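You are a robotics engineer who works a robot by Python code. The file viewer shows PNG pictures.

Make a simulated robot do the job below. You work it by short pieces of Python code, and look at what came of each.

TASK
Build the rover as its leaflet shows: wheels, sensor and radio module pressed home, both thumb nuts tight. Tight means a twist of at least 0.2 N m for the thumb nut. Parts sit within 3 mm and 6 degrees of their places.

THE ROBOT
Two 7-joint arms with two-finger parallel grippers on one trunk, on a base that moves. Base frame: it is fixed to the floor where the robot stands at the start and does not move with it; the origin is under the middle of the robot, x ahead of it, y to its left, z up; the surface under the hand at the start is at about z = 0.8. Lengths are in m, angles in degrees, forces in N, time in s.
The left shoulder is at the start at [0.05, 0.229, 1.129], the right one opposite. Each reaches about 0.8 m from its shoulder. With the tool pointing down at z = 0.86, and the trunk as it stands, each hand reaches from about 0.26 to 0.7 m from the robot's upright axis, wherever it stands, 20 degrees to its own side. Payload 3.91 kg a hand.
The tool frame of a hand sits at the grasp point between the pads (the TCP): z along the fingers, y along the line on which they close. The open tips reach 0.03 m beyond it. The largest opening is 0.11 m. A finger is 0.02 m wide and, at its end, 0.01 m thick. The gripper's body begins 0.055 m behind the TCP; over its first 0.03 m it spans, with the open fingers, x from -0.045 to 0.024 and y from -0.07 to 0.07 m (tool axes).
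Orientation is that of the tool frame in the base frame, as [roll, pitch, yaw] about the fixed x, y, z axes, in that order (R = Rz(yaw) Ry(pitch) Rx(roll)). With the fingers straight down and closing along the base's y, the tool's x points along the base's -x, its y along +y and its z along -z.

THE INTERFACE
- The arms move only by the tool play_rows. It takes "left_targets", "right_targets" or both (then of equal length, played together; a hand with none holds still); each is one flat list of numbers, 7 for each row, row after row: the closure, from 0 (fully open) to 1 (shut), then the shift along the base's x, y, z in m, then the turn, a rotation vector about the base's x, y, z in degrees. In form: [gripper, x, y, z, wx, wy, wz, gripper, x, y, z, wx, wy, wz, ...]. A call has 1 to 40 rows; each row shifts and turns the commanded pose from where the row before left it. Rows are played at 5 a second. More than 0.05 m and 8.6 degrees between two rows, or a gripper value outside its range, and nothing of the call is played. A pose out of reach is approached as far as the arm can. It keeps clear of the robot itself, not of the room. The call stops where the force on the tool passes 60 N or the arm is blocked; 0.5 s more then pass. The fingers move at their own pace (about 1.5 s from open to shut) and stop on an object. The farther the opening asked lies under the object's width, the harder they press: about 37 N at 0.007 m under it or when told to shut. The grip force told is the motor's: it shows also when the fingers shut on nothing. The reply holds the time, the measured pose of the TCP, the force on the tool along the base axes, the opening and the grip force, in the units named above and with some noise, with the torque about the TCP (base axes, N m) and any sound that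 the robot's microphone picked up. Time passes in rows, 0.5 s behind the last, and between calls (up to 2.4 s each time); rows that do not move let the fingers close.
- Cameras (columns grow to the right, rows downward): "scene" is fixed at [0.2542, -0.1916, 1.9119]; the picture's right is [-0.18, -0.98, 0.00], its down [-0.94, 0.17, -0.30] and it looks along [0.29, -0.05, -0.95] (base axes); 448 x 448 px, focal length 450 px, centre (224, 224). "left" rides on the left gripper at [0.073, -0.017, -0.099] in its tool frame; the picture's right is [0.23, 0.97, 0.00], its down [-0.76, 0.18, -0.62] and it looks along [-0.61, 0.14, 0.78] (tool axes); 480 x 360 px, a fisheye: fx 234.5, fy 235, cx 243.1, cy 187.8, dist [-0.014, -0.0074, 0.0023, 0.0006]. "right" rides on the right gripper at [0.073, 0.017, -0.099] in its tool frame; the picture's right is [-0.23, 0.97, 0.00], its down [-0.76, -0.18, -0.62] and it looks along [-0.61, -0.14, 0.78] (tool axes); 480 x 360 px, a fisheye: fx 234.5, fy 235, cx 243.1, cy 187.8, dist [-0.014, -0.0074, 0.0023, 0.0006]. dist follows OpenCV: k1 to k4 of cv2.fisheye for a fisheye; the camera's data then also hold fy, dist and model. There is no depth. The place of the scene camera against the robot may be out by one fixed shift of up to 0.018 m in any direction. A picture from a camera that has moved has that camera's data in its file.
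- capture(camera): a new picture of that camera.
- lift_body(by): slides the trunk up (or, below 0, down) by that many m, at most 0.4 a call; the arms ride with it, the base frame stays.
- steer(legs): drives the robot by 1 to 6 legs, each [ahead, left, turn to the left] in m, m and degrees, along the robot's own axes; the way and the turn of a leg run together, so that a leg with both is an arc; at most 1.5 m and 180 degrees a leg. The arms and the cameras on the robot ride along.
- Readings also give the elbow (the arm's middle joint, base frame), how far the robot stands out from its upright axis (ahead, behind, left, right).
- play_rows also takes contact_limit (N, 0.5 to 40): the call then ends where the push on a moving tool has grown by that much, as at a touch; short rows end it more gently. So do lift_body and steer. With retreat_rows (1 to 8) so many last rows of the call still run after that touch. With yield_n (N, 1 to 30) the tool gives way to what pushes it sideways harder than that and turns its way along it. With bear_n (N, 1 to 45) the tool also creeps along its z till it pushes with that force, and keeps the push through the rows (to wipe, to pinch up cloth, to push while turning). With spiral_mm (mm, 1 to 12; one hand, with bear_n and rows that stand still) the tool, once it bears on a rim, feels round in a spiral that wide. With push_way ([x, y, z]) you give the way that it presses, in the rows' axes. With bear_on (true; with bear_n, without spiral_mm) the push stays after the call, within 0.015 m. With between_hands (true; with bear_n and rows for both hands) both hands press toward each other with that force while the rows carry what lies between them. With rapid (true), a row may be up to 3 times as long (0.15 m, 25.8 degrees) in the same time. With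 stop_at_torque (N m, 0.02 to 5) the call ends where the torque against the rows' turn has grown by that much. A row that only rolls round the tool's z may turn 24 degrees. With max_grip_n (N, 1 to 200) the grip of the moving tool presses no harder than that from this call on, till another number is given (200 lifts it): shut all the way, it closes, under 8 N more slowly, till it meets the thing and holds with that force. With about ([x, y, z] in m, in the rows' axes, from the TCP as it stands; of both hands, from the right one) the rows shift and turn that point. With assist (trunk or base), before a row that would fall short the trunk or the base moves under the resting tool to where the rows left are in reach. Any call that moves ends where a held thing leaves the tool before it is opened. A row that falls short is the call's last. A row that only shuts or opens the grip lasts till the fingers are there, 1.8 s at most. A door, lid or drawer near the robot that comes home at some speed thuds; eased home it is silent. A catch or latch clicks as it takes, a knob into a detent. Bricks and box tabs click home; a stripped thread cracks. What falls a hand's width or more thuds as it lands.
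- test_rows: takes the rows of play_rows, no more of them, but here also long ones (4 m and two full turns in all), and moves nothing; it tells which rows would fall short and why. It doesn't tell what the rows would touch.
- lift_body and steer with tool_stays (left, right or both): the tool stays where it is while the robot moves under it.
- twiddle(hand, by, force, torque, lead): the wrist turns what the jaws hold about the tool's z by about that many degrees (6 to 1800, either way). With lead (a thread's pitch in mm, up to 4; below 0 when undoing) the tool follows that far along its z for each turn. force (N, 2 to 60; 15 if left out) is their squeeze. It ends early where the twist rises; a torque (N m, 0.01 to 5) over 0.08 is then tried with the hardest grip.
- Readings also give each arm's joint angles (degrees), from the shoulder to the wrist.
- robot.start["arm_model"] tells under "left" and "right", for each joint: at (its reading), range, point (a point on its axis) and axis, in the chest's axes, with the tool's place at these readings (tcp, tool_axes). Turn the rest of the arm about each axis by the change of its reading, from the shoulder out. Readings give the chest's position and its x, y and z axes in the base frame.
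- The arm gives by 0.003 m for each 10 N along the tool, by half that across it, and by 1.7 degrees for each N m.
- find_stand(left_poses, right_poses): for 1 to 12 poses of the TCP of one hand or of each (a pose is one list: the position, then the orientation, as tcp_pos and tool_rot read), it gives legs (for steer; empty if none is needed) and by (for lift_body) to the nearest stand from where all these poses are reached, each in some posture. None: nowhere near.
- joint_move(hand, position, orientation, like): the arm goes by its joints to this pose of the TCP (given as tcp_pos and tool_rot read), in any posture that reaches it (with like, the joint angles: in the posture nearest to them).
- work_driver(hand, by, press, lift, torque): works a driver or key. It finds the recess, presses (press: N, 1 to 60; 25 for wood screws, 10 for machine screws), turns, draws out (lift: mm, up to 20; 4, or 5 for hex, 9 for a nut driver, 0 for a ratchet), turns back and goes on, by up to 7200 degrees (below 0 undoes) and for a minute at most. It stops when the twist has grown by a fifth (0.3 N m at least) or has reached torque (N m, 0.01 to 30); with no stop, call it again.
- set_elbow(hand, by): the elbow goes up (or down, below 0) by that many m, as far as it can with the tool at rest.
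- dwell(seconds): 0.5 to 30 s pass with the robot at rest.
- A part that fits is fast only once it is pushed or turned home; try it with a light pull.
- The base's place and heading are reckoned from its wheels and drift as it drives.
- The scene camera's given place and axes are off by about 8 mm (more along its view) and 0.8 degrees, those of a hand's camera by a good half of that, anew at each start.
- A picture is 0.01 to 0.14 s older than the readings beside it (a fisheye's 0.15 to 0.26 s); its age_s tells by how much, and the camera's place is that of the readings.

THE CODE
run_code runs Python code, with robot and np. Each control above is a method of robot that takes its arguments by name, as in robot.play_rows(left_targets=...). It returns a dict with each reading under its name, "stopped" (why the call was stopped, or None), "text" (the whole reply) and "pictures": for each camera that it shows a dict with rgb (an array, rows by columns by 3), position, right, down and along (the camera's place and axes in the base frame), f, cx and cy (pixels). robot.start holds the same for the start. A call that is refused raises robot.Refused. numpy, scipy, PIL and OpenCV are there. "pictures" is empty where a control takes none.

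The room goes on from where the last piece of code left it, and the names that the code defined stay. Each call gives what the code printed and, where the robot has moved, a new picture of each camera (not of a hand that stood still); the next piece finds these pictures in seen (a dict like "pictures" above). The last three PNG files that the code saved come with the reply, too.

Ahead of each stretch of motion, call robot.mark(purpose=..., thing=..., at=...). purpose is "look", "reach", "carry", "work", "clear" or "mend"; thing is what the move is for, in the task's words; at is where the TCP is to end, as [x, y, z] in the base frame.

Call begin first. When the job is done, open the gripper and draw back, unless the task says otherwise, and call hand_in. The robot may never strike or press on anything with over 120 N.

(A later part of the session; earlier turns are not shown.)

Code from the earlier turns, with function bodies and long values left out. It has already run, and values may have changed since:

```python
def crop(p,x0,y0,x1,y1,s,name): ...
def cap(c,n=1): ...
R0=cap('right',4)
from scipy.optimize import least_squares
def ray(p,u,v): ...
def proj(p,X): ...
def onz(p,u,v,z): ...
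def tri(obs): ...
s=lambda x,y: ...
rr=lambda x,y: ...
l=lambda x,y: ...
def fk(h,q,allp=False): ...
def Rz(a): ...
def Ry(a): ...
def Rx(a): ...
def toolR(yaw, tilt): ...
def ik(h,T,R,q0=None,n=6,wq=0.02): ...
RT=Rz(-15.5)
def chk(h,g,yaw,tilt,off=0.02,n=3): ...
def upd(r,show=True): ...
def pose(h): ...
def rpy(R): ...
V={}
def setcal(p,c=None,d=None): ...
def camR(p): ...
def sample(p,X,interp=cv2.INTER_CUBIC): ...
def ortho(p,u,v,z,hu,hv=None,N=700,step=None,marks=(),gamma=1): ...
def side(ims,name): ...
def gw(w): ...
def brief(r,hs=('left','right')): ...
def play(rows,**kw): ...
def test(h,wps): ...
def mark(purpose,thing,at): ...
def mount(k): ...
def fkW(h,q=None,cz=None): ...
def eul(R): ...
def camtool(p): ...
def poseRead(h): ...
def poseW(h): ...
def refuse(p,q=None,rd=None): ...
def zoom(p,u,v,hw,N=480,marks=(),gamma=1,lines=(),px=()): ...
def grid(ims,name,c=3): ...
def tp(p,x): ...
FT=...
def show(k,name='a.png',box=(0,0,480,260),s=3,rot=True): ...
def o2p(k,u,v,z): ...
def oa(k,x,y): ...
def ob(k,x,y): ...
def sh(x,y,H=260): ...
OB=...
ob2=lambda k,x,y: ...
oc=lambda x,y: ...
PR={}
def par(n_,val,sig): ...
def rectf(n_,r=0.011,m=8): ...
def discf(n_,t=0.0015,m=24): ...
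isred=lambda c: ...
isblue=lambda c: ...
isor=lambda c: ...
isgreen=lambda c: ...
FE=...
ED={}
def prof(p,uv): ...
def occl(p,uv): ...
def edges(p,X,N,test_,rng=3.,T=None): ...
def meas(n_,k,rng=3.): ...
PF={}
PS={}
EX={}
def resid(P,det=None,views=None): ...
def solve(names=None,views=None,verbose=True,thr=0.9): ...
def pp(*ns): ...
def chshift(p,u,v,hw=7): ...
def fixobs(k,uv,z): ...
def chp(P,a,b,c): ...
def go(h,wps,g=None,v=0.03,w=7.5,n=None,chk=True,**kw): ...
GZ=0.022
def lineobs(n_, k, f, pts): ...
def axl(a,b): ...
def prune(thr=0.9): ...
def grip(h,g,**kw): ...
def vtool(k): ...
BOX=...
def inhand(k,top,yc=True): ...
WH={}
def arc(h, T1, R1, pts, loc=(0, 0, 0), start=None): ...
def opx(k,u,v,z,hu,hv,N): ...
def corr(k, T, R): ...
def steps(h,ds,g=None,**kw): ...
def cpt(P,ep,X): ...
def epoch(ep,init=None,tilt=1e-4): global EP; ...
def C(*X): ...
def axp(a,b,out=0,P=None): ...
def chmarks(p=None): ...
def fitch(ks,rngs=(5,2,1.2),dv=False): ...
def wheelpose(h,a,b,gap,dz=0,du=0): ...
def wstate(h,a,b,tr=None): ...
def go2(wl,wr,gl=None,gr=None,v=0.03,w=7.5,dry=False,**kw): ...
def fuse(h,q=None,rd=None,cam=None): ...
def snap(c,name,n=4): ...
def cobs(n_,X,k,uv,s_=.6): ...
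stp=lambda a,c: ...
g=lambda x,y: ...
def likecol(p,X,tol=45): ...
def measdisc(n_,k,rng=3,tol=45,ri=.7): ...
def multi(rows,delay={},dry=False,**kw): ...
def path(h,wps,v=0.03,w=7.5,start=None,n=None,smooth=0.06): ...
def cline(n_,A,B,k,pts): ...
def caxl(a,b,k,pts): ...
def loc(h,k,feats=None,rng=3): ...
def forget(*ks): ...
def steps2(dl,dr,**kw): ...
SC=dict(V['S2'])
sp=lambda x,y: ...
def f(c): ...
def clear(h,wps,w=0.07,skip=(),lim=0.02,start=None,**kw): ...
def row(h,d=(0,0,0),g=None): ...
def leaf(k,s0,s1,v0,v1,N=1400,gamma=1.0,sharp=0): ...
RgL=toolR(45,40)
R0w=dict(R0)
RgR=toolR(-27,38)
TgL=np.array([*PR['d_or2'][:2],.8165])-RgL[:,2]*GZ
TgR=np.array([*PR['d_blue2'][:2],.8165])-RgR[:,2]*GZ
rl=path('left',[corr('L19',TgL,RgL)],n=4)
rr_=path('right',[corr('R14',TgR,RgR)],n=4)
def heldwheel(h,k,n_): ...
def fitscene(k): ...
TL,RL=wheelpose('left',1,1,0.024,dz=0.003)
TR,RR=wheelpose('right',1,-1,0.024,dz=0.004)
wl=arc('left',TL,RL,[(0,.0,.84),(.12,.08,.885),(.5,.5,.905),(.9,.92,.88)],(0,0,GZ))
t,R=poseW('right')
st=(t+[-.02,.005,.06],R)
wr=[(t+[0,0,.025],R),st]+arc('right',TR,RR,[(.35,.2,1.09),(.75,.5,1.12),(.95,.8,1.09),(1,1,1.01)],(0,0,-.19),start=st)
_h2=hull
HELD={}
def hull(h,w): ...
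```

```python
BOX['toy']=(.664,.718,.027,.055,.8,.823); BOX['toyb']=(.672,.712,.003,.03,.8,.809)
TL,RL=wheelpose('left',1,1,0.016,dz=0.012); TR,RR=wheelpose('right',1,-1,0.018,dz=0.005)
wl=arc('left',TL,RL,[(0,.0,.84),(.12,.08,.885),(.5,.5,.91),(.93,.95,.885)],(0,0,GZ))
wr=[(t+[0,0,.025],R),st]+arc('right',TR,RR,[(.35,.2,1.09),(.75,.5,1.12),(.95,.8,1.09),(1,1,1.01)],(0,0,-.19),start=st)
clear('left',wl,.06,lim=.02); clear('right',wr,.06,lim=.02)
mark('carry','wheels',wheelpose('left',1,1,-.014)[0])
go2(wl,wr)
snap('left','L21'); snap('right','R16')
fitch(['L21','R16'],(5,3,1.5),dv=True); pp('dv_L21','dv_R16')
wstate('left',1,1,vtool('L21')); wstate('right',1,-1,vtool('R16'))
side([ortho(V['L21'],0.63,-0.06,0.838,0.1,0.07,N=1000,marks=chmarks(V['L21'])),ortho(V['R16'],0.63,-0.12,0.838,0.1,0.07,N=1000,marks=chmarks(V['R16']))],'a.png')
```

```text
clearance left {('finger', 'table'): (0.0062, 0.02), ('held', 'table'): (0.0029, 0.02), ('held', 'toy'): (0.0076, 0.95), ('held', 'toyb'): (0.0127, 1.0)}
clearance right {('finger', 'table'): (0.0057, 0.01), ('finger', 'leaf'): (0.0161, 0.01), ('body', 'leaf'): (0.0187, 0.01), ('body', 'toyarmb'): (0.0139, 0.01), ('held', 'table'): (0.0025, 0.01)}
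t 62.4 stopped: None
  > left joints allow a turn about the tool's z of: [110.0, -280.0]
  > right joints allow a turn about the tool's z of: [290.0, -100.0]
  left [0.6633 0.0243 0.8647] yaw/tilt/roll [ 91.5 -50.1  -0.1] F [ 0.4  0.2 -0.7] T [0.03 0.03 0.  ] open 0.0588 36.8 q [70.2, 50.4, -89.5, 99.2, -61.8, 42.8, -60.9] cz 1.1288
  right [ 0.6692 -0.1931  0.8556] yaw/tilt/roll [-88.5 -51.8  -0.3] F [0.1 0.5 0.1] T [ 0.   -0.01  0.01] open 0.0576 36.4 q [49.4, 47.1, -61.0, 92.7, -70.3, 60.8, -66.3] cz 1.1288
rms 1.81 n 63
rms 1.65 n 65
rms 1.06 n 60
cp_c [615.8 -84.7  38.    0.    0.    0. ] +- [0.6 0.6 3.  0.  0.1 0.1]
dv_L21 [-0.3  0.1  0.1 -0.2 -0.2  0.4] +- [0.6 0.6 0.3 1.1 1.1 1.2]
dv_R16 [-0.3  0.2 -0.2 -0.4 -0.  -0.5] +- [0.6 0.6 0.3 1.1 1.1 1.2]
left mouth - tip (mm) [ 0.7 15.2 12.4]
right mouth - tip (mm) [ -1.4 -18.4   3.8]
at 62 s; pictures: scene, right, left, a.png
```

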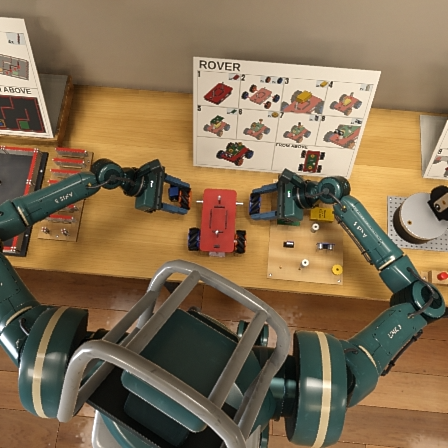

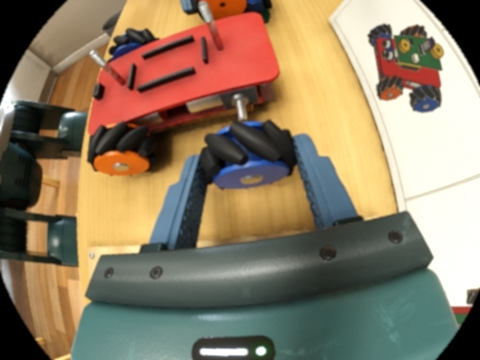

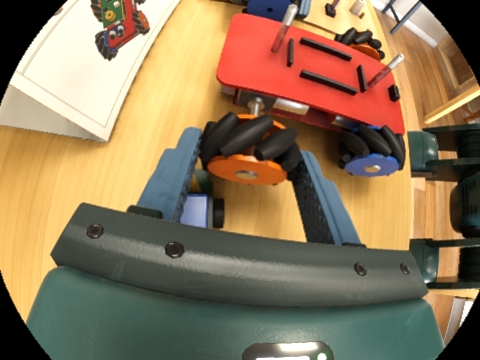

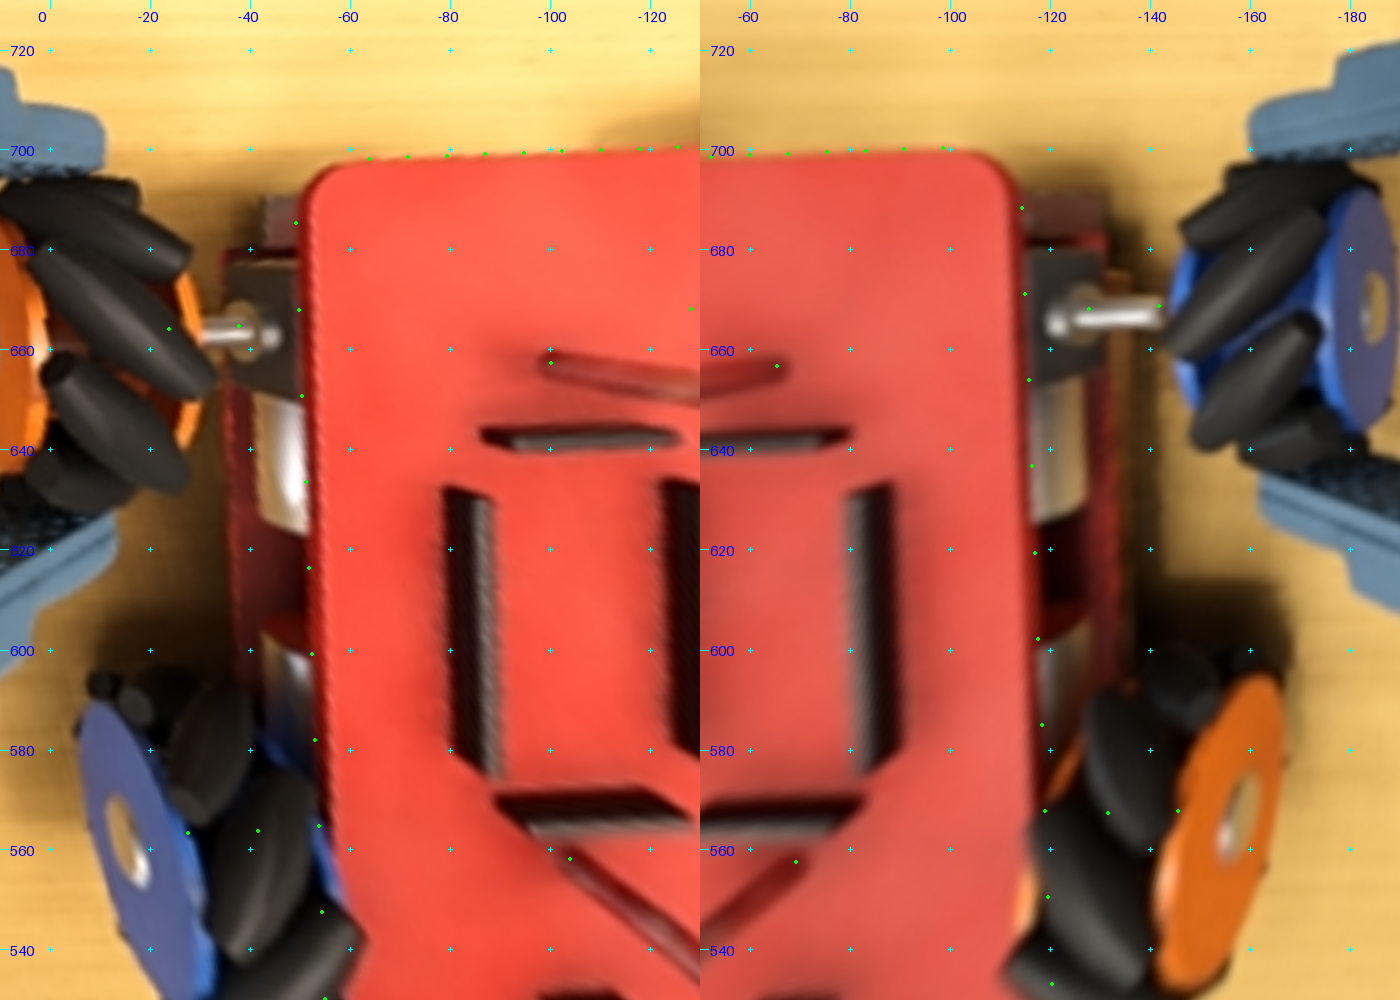

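```python
f=opx('L21',0.63,-0.06,0.838,0.1,0.07,1000)
caxl(1,1,'L21',[f(210,333),f(225,332),f(240,331.5)]); cobs('sfb',stp(1,0),'L21',f(551,364)); cobs('snb',stp(-1,0),'L21',f(570,857))
f0=opx('R16',0.63,-0.12,0.838,0.1,0.07,1000); f=lambda x,y:f0(x-700,y)
caxl(1,-1,'R16',[f(1088,314.5),f(1120,313),f(1150,311.5)]); cobs('sfb',stp(1,0),'R16',f(778,369)); cobs('snb',stp(-1,0),'R16',f(797,865))
def resid(P,det=None,views=None):
    out=[]
    for k,p in V.items():
        if 'dv_'+k in P and (views is None or k in views): setcal(p,P['cal_'+p['cam']],P['dv_'+k])
    def add(key,r,s_):
        out.append(np.ravel(r)/s_)
        if det is not None: det[key]=np.ravel(r)
    for n_,o in OB.items():
        if views is not None and not any(k in views for k in o): continue
        X=PF[n_](P) if n_ in PF else P['p_'+n_]
        for k,uv in o.items():
            if views is None or k in views: add((n_,k),proj(V[k],X)-uv,PS.get(n_,.4))
    for (n_,k),E in ED.items():
        if len(E) and (views is None or k in views):
            X,_=FE[n_][0](P,V[k]['p0']); auto=FE[n_][1] is not None
            eb=P['eb'][int(V[k]['cam']=='right')] if (n_ in ('ch','pcb') or n_.startswith(('c_','b_'))) else 0
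            add((n_,k),((proj(V[k],X[E[:,0].astype(int)])-E[:,1:3])*E[:,3:]).sum(1)-eb,.7 if auto else .4)
    for k,o in FT.items():
        if views is None or k in views:
            e,hw,z=P['fing']; p=V[k]; q=dict(p); setcal(q,P['cal_'+p['cam']],np.zeros(6))
            add(('ft',k),proj(q,tp(p,[(a*hw,b*(p['open']/2+e),z) for a,b in o]))-np.array(list(o.values())),.7)
    for n_,f in EX.items(): add(('ex',n_),f(P),1)
    return np.concatenate(out)
par('eb',[.2,.3],.3)
solve(); prune(); solve(); pp('cal','ch','cp','ax','stud','sock','eb','fing','dv_L21','dv_R16','pcb')
wstate('left',1,1,vtool('L21')); wstate('right',1,-1,vtool('R16'))
def innerface(h,k,r_):
    t,R=vtool(k); c,d=WH[h]; return [t+R@(c+d*.0247+r_*(np.cos(a)*np.array([0,1,0])+np.sin(a)*np.cross([0,1,0],d))) for a in np.arange(0,6.3,.5)]
grid([zoom(V['L21'],270,20,30,N=600,gamma=.6,marks=innerface('right','R16',.023)+innerface('right','R16',0)),zoom(V['R16'],228,20,30,N=600,gamma=.7,marks=innerface('left','L21',.023)+innerface('left','L21',0)),
zoom(V['L21'],256,105,20,N=600,gamma=.6,marks=chmarks(V['L21'])),zoom(V['R16'],240,105,20,N=600,gamma=.6,marks=chmarks(V['R16']))],'a.png',2)
```

```text
rms 0.51 n 1000
{('or1', 'R4'): array([-0.1,  1.1]), ('ax_nl', 'L3'): array([-1. ,  0.3]), ('ax_nl', 'L4'): array([0.1, 0.9]), ('ax_fl', 'L6'): array([-0.3,  1.1]), ('ax_nr', 'L2'): array([ 0.8, -0.6]), ('sock_b', 'L11'): array([ 0.8, -0.7]), ('d_or1', 'L4'): array([-0.8]), ('ch_nt', 'L4'): 1.43}
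rms 0.48 n 996
{('or1', 'R4'): array([-0.1,  1.1]), ('ax_nl', 'L3'): array([-1. ,  0.3]), ('ax_nl', 'L4'): array([0.1, 1. ]), ('ax_fl', 'L6'): array([-0.3,  1.1]), ('ax_nr', 'L2'): array([ 0.8, -0.6]), ('sock_b', 'L11'): array([ 0.8, -0.7]), ('d_or1', 'L4'): array([-0.8]), ('ch_nt', 'L4'): 1.43}
cal_left [-3.4  1.7  4.3  8.6  1.8  2.9] +- [0.2 0.3 0.5 1.6 1.2 1.1]
cal_right [-2.9 -2.2 -2.4 -5.7 -0.4 -5.5] +- [0.3 0.4 0.5 1.9 1.5 1.2]
fing [ 1.2  9.8 29.5] +- [0.2 0.1 0.4]
ch [613.  -88.2   3.8 853.6  82.4  42.5   3.3] +- [0.4 0.3 2.  0.4 0.2 0.2 0.2]
pcb [ 683.1 -262.2    4.7  821.9   56.3   29.1    1.6] +- [0.6 0.5 5.1 0.7 0.4 0.3 0.4]
ax [ 50.3  59.3 -15.2  -0. ] +- [0.1 0.2 0.2 0.1]
stud [44.1 45.2  0.1] +- [0.2 0.3 0.2]
cp_b [615.2 -93.7  43.5  -0.    0.    0. ] +- [0.4 0.4 1.9 0.  0.1 0.1]
sock [-70.3  -0.    8.3] +- [0.3 0.2 0.4]
cp_c [615.3 -85.   39.6  -0.    0.   -0. ] +- [0.6 0.6 2.7 0.  0.1 0.1]
dv_L21 [-0.2  0.1  0.  -0.2  0.   0.5] +- [0.6 0.6 0.5 1.2 1.1 1.2]
dv_R16 [-0.2  0.2 -0.1 -0.4 -0.4 -0.5] +- [0.6 0.6 0.5 1.2 1.2 1.2]
eb [370.  486.1] +- [136.3 163.8]
left mouth - tip (mm) [ 1.7 15.3 12.4]
right mouth - tip (mm) [ -0.5 -18.1   3.5]
at 62 s; pictures: a.png
```

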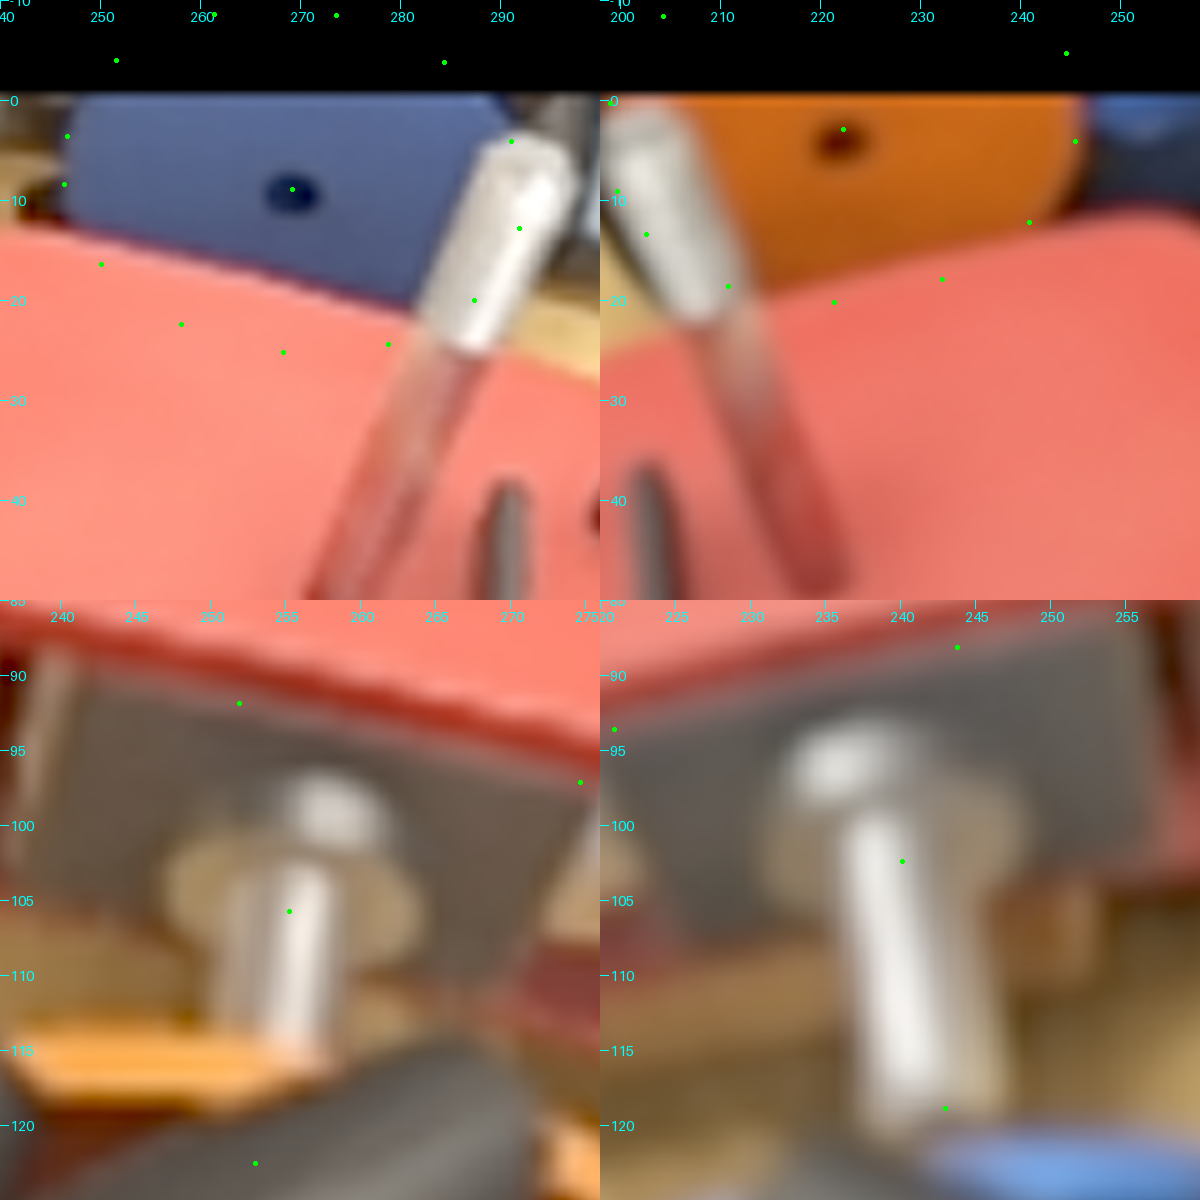

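```python
TL,RL=wheelpose('left',1,1,0.003,dz=0.0007); TR,RR=wheelpose('right',1,-1,0.003,dz=0.0003)
multi({'left':path('left',[corr('L21',TL,RL)],n=5),'right':path('right',[corr('R16',TR,RR)],n=5)})
ml=wstate('left',1,1,loc('left','L22',rng=2)); mr=wstate('right',1,-1,loc('right','R17',rng=2))
grid([zoom(V['L22'],268,20,30,N=600,gamma=.6,marks=innerface('right','R17',.023)+innerface('right','R17',0)),zoom(V['R17'],228,20,30,N=600,gamma=.7,marks=innerface('left','L22',.023)+innerface('left','L22',0)),
zoom(V['L22'],256,105,60,N=600,gamma=.6,marks=chmarks(V['L22']),px=ED['c_c','L22'][:,1:3]),zoom(V['R17'],240,105,60,N=600,gamma=.6,marks=chmarks(V['R17']),px=ED['c_c','R17'][:,1:3])],'a.png',2)
```

```text
t 63.5 stopped: None
  > left joints allow a turn about the tool's z of: [120.0, -290.0]
  > right joints allow a turn about the tool's z of: [290.0, -110.0]
  left [0.6616 0.0117 0.8527] yaw/tilt/roll [ 92.1 -49.9  -0. ] F [-0.   0.1 -0.2] T [-0.02 -0.01  0.04] open 0.0588 37.0 q [69.3, 48.4, -90.5, 98.6, -63.5, 40.7, -59.5] cz 1.1288
  right [ 0.6694 -0.1777  0.8533] yaw/tilt/roll [-87.9 -52.2  -0.3] F [ 0.1 -0.3  0.1] T [-0.07 -0.01  0.01] open 0.0576 37.0 q [49.6, 45.1, -61.6, 92.3, -71.2, 60.2, -65.6] cz 1.1288
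rms 0.41 n 30
rms 0.41 n 30
dv_L22 [-0.6  0.9 -1.3 -0.1  0.5 -0.2] +- [0.2 0.3 0.4 1.1 1.1 1.1]
left mouth - tip (mm) [0.3 3.9 1.5]
rms 0.73 n 25
rms 0.6 n 22
dv_R17 [-0.3  1.1  0.5 -0.5 -0.2 -0.3] +- [0.3 0.3 0.5 1.1 1.1 1.2]
right mouth - tip (mm) [-0.2 -3.3  0.8]
at 64 s; pictures: scene, right, left, a.png
```

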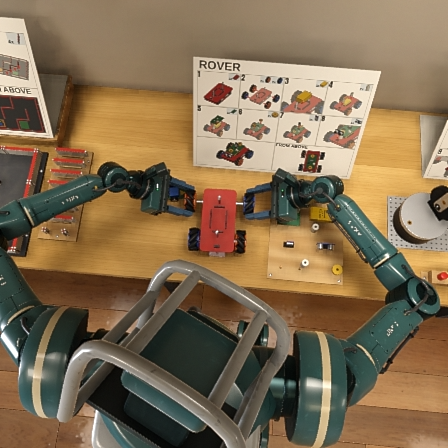

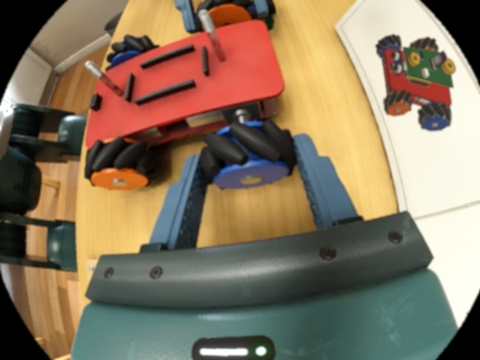

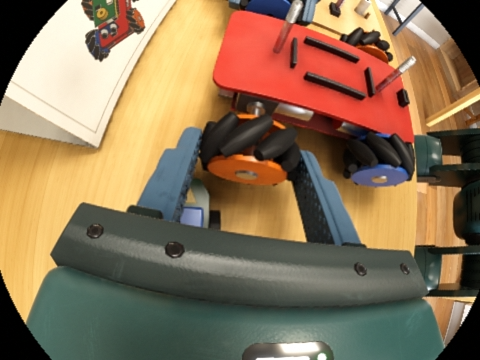

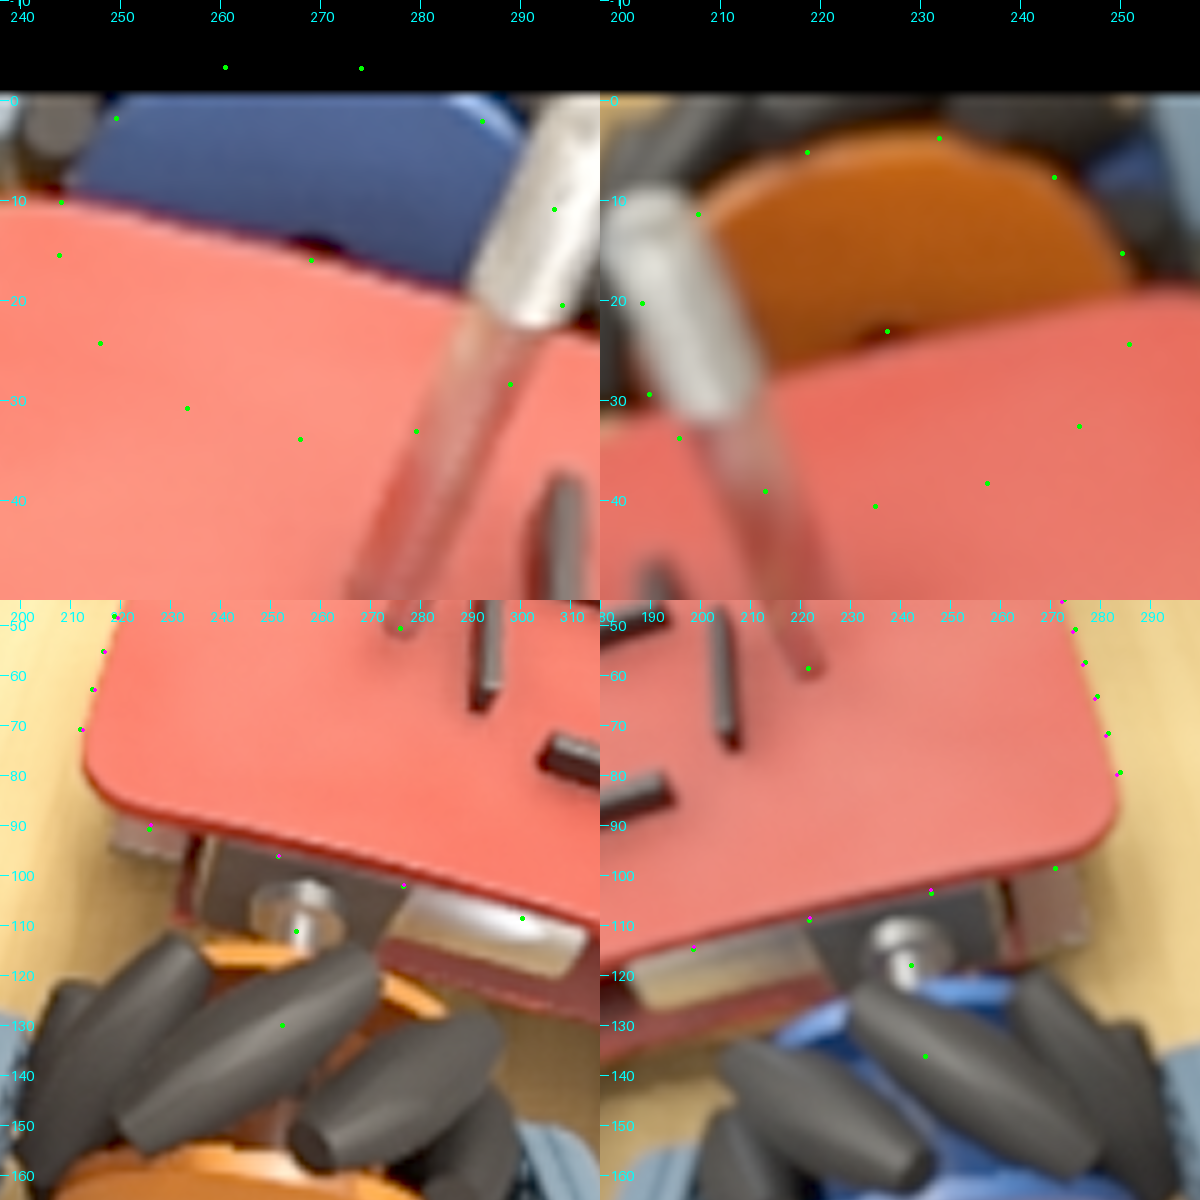

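```python
forget('L22','R17')
mark('work','wheels',wheelpose('left',1,1,-.014)[0])
steps2([(-.2,-1.7,-.2)]+[(.064,-1.6,0)]*9,[(.1,1.1,-.4)]+[(-.064,1.6,0)]*9,contact_limit=7)
wstate('left',1,1); wstate('right',1,-1)
snap('right','R18'); snap('left','L23')
grid([zoom(V[k],250,140,60,N=700,gamma=.7) for k in ('L23','R18')],'a.png')
```

```text
t 65.9 stopped: None
  > left joints allow a turn about the tool's z of: [120.0, -290.0]
  > right joints allow a turn about the tool's z of: [290.0, -110.0]
  left [ 0.6619 -0.0036  0.8531] yaw/tilt/roll [ 92.  -49.9  -0. ] F [-0.1  2.   1.6] T [ 0.03 -0.    0.03] open 0.0588 36.9 q [69.9, 46.3, -91.2, 98.6, -65.2, 39.5, -56.9] cz 1.1287
  right [ 0.6687 -0.163   0.8538] yaw/tilt/roll [-88.2 -52.1  -0.4] F [ 0.8 -2.  -2.8] T [-0.14 -0.04 -0.03] open 0.0576 36.9 q [50.1, 43.5, -62.4, 92.7, -72.8, 59.2, -63.3] cz 1.1287
  span fk [ -6.9891 159.4488  -0.1299] read [ -6.426  159.3793  -1.3   ]
left mouth - tip (mm) [ -0.7 -12.5   1. ]
right mouth - tip (mm) [-0.  12.3  1.9]
at 66 s; pictures: scene, right, left, a.png
```

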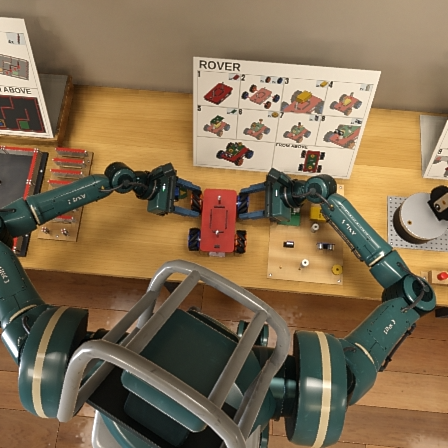

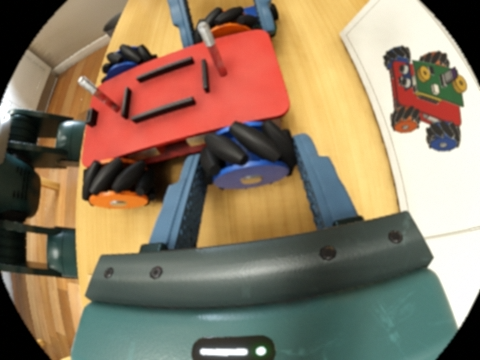

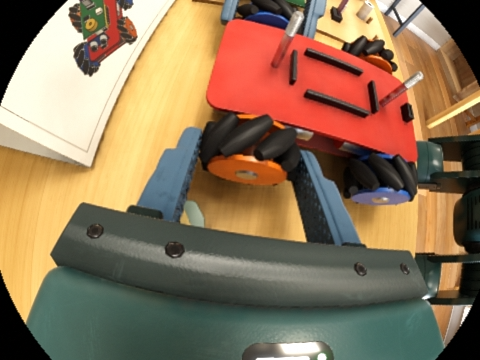

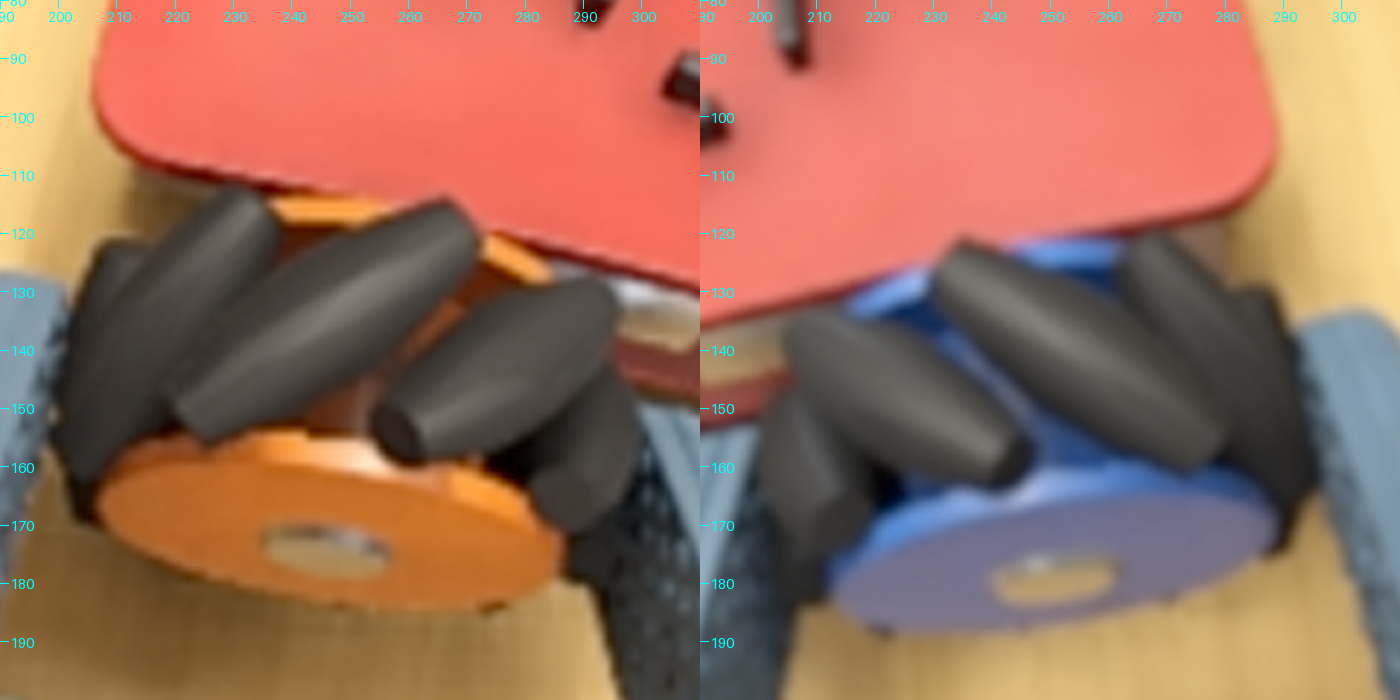

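```python
r=steps2([(.025,-.65,-.13)]*8,[(-.02,.45,-.2)]*8,contact_limit=25)
if r['text'].count('snap')>=2:
    steps2([(-.04,1.15,.35)]*4+[(0,0,0)]*2,[(.08,-2.0,.2)]*4+[(0,0,0)]*2)
snap('right','R19'); snap('left','L24')
grid([zoom(V[k],250,140,60,N=700,gamma=.7) for k in ('L24','R19')],'a.png')
```

```text
t 67.7 stopped: None
  > left joints allow a turn about the tool's z of: [120.0, -290.0]
  > right joints allow a turn about the tool's z of: [290.0, -110.0]
  > heard: snap, snap
  left [ 0.6632 -0.005   0.8539] yaw/tilt/roll [ 92.3 -50.   -0.1] F [-1.5 10.6  3.2] T [-0.04 -0.01  0.1 ] open 0.0588 36.6 q [70.0, 46.1, -91.2, 98.5, -65.4, 39.3, -56.4] cz 1.1288
  right [ 0.6691 -0.1623  0.8533] yaw/tilt/roll [-88.5 -52.1  -0.4] F [ -0.9 -10.5   1.3] T [-0.07  0.04 -0.08] open 0.0576 37.5 q [50.0, 43.4, -62.4, 92.7, -73.0, 58.9, -63.1] cz 1.1288
  span fk [ -6.1339 157.3678   1.1759] read [ -5.2761 157.1038   0.    ]
t 69.0 stopped: None
  > left_mean force: [-1.44, -2.91, 2.39]
  > right_mean force: [3.09, 4.0, -1.0]
  > left joints allow a turn about the tool's z of: [120.0, -290.0]
  > right joints allow a turn about the tool's z of: [290.0, -110.0]
  left [ 0.6627 -0.0065  0.8531] yaw/tilt/roll [ 92.1 -50.1  -0.1] F [-0.6 -3.2  2.2] T [0.1  0.05 0.03] open 0.0588 36.8 q [69.9, 45.9, -91.2, 98.4, -65.4, 39.3, -56.5] cz 1.1288
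  right [ 0.6686 -0.1641  0.8534] yaw/tilt/roll [-88.6 -52.3  -0.3] F [ 2.3  5.1 -0.5] T [-0.05  0.03 -0.35] open 0.0576 36.7 q [49.7, 43.8, -62.2, 93.0, -72.7, 58.7, -63.3] cz 1.1288
  span fk [ -5.5627 157.7977   0.1438] read [ -6.4964 157.388   -0.8   ]
at 69 s; pictures: scene, left, a.png
```

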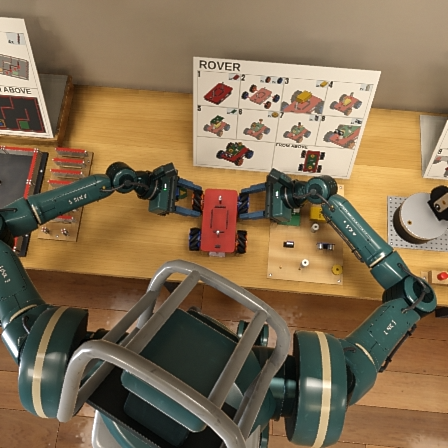

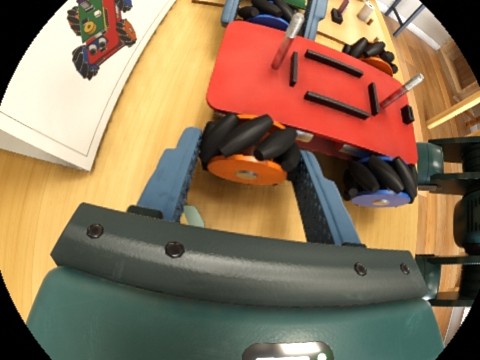

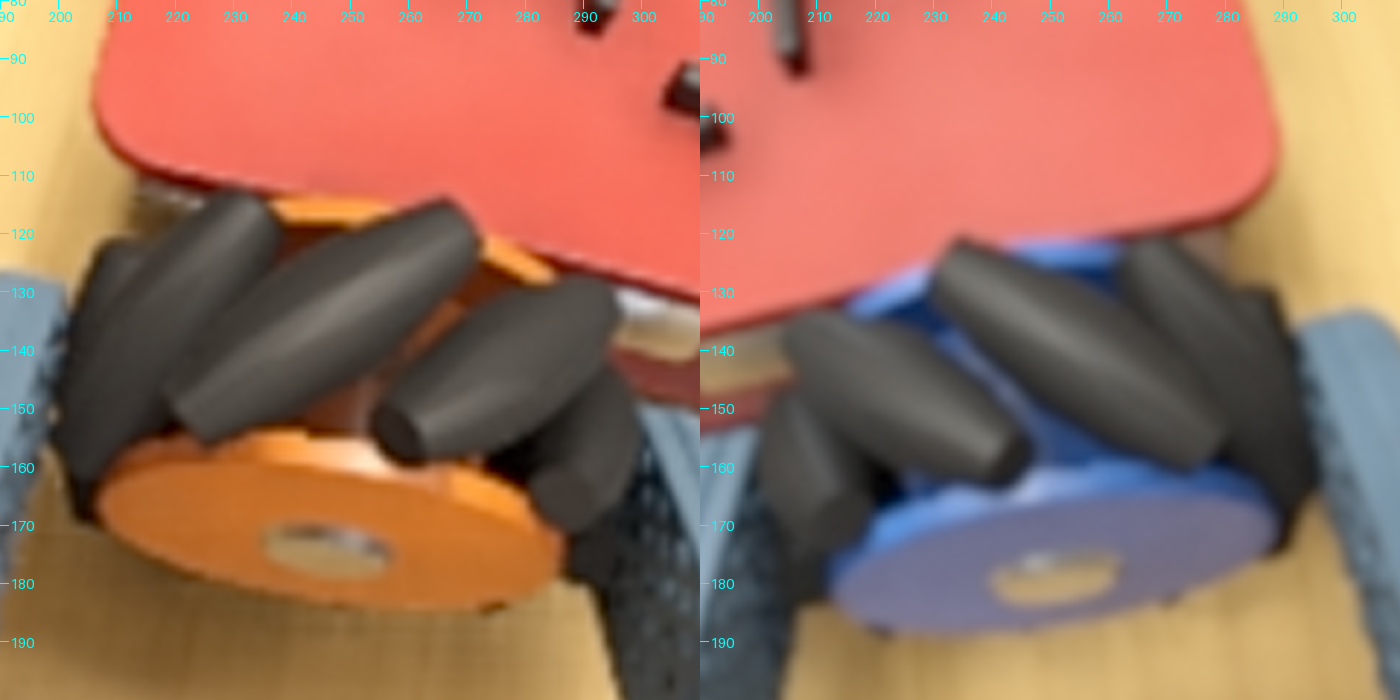

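```python
HELD.clear()
BOX['wfr']=(.637,.70,-.158,-.128,.8,.87); BOX['wfl']=(.634,.696,-.043,-.014,.8,.87); BOX['lcam']=(.655,.705,0.0,.06,.95,1.02); BOX['lbody']=(.59,.735,.015,.2,.85,.95); BOX['lwrist']=(.60,.73,.07,.25,.9,1.05)
mark('clear','wheels',(.669,-.2,.885))
play({'left':[row('left',(0,-.8,.3))]*1+[row('left')],'right':[row('right',(0,1.4,0)),row('right',g=gw(.078))]})
t,R=poseW('right'); st=(t-R[:,2]*.04,R)
wr=[st]+arc('right',np.array([.6655,-.35,.895]),toolR(-90,0),[(.5,.6,.905)],start=st)
clear('right',wr,.078)
mark('reach','battery',(.6655,-.358,.842))
rows=path('right',wr); rows[4:,0]=gw(.046); multi({'right':rows})
snap('right','R20'); snap('left','L25')
ortho(V['R20'],0.63,-0.33,0.82,0.13,0.09,N=1100,marks=[PR[n_] for n_ in PR if n_.startswith('p_')],gamma=1.3).save('a.png')
epoch('d',[.615,-.086,.035]); fitch(['L25'])
```

```text
t 69.9 stopped: None
  > left joints allow a turn about the tool's z of: [120.0, -290.0]
  > right joints allow a turn about the tool's z of: [290.0, -110.0]
  left [ 0.6631 -0.0061  0.8533] yaw/tilt/roll [ 92.  -50.   -0.1] F [-1.1 -0.4 -0.2] T [-0.02  0.05 -0.07] open 0.0588 36.9 q [69.9, 45.9, -91.1, 98.3, -65.3, 39.5, -56.7] cz 1.1288
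  right [ 0.6683 -0.1653  0.8534] yaw/tilt/roll [-88.  -52.4  -0.3] F [ 0.3 -0.3  0.6] T [0.01 0.   0.02] open 0.0776 0.0 q [49.8, 43.7, -62.1, 92.6, -72.4, 59.3, -64.0] cz 1.1288
clearance right {('finger', 'chassis'): (0.0058, 0.03), ('finger', 'wnr'): (0.0072, 0.03), ('finger', 'wfr'): (0.0062, 0.03)}
t 72.5 stopped: None
  > right joints allow a turn about the tool's z of: [220.0, -120.0]
  right [ 0.6657 -0.3516  0.8934] yaw/tilt/roll [-89.6   0.1   0. ] F [-0.   0.4  0.1] T [ 0.02 -0.03 -0.02] open 0.0457 0.0 q [72.3, 55.6, -75.0, 101.4, -99.7, 92.2, -46.5] cz 1.1284
rms 1.1 n 34
rms 1.02 n 34
rms 0.74 n 31
cp_d [616.1 -88.1  41.6   0.    0.    0. ] +- [0.1 0.2 3.9 0.  0.1 0.1]
at 73 s; pictures: scene, right, a.png
```

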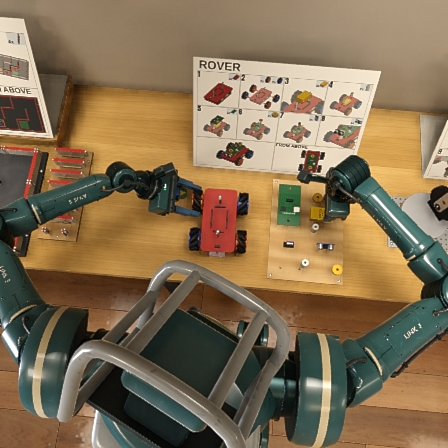

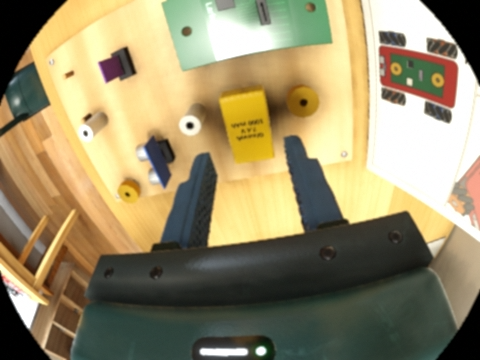

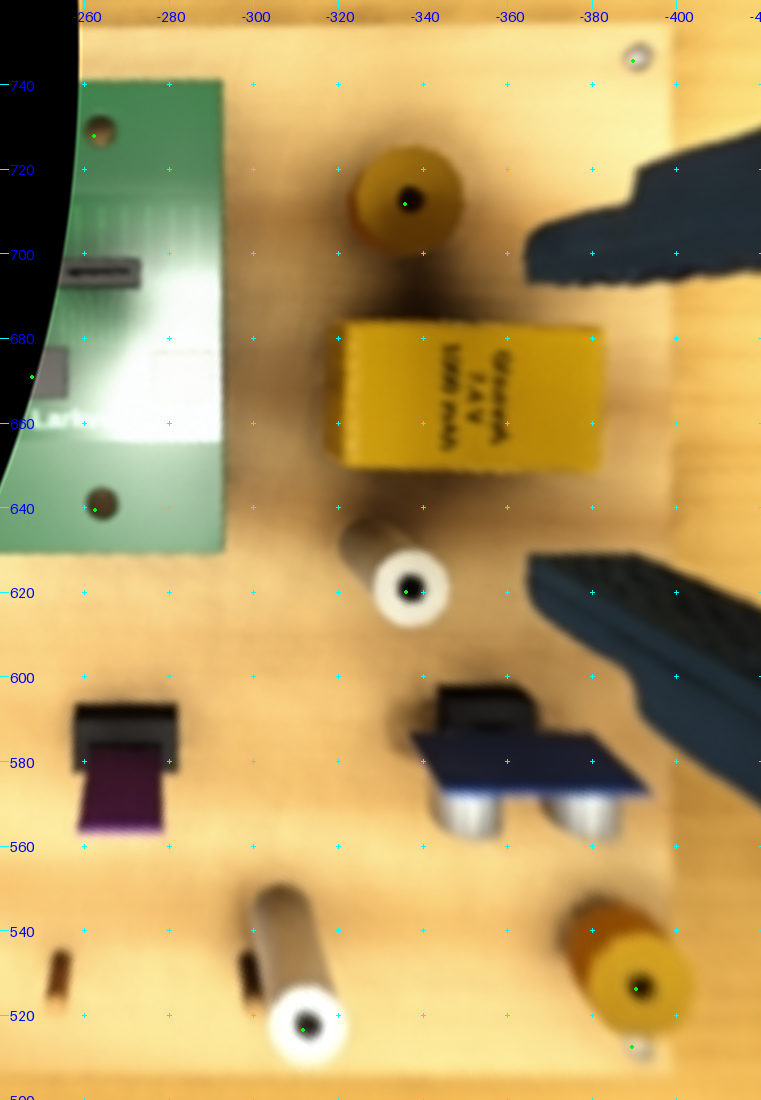

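```python
f=opx('R20',0.63,-0.33,0.82,0.13,0.09,1100)
for n_,x,y in [('pcb_hn',102,503),('pcb_hf',100,131),('nutA',410,199),('spA',411,588),('spB',308,1025),('nutB',641,987),('tr_fr',638,57)]: OB[n_]['R20']=f(x,y)
OB['rad_l']={'R20':f(79,831)}; OB['rad_r']={'R20':f(163,831)}; OB['sen_l']={'R20':f(441,794)}; OB['sen_r']={'R20':f(652,794)}
solve(); pp('cal','dv_R20','p_','pcb')
ims=[ortho(V[k],0.585,-0.32,0.84,0.03,0.075,N=700,gamma=.8) for k in ('L1','L2','R1','R3','R20')]
grid(ims,'a.png',2)
ims=[ortho(V[k],0.666,-0.35,0.822,0.03,0.045,N=600,gamma=2) for k in ('L1','L2','R1','R3','R20')]
grid(ims,'b.png',2)
```

```text
rms 19.77 n 1049
{('or1', 'R4'): array([-0.1,  1.1]), ('ax_nl', 'L3'): array([-1. ,  0.3]), ('ax_nl', 'L4'): array([0.2, 0.9]), ('ax_fl', 'L6'): array([-0.3,  1.1]), ('ax_nr', 'L2'): array([ 0.8, -0.6]), ('sock_b', 'L11'): array([ 0.8, -0.7]), ('rad_l', 'R20'): array([-47.6, -41.2]), ('rad_r', 'R20'): array([5.4, 4.1]), ('sen_r', 'R20'): array([248.2,  -2.8]), ('d_or1', 'L4'): array([-0.8]), ('ch_nt', 'L4'): 1.44}
cal_left [-3.4  1.8  4.3  8.9  1.8  2.9] +- [0.2 0.3 0.5 1.5 1.2 1. ]
cal_right [-2.9 -2.2 -2.4 -5.5 -0.5 -5.7] +- [0.3 0.4 0.5 1.9 1.5 1.2]
pcb [ 683.3 -262.4    4.8  821.7   56.3   29.2    1.6] +- [0.5 0.4 5.1 0.7 0.4 0.3 0.4]
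p_toy [691.8  41.3 820.2] +- [1.4 0.6 1.6]
p_pcb_hn [ 640.4 -263.1  820.8] +- [0.4 0.4 0.7]
p_spA [ 625.7 -330.5  836. ] +- [0.5 0.5 0.8]
p_spB [ 531.5 -308.4  835.6] +- [0.4 0.5 0.7]
p_nutA [ 712.3 -336.4  819. ] +- [0.6 0.6 0.9]
p_nutB [ 525.2 -391.2  819.3] +- [0.6 0.7 1.1]
p_tr_nr [ 499.1 -399.1  806. ] +- [0.7 1.3 3.2]
p_tr_fr [ 750.7 -398.6  807. ] +- [0.9 1.  1.3]
p_pcb_hf [ 727.9 -262.8  821.1] +- [0.6 0.5 0.8]
p_tr_nl [ 497.7 -227.3  806.3] +- [0.5 0.8 1.1]
p_tr_fl [ 750.5 -227.1  805.8] +- [1.9 1.  2.3]
p_chip [ 671.3 -248.1  822. ] +- [0.7 0.6 0.8]
p_stscrew [541.6 -87.9 803.5] +- [0.7 0.7 0.7]
p_rack_c [537.2 276.6 800.3] +- [1.1 2.1 1. ]
p_rack_ct [537.5 277.4 808.2] +- [1.  2.1 1. ]
dv_R20 [-0.9 -0.5 -0.4  0.3 -0.3 -0.2] +- [0.5 0.4 0.6 1.2 1.1 1.1]
p_rad_l [ 556.3 -209.9  853.1] +- [ 9.6 43.  23.6]
p_rad_r [ 660.7 -274.9  963.9] +- [20.1 44.1 12.5]
p_sen_l [ 660.1 -285.8  961.6] +- [25.1 16.3 40.1]
p_sen_r [ 691.8 -286.9  979. ] +- [48.9  1.4 10.6]
at 73 s; pictures: a.png, b.png
```

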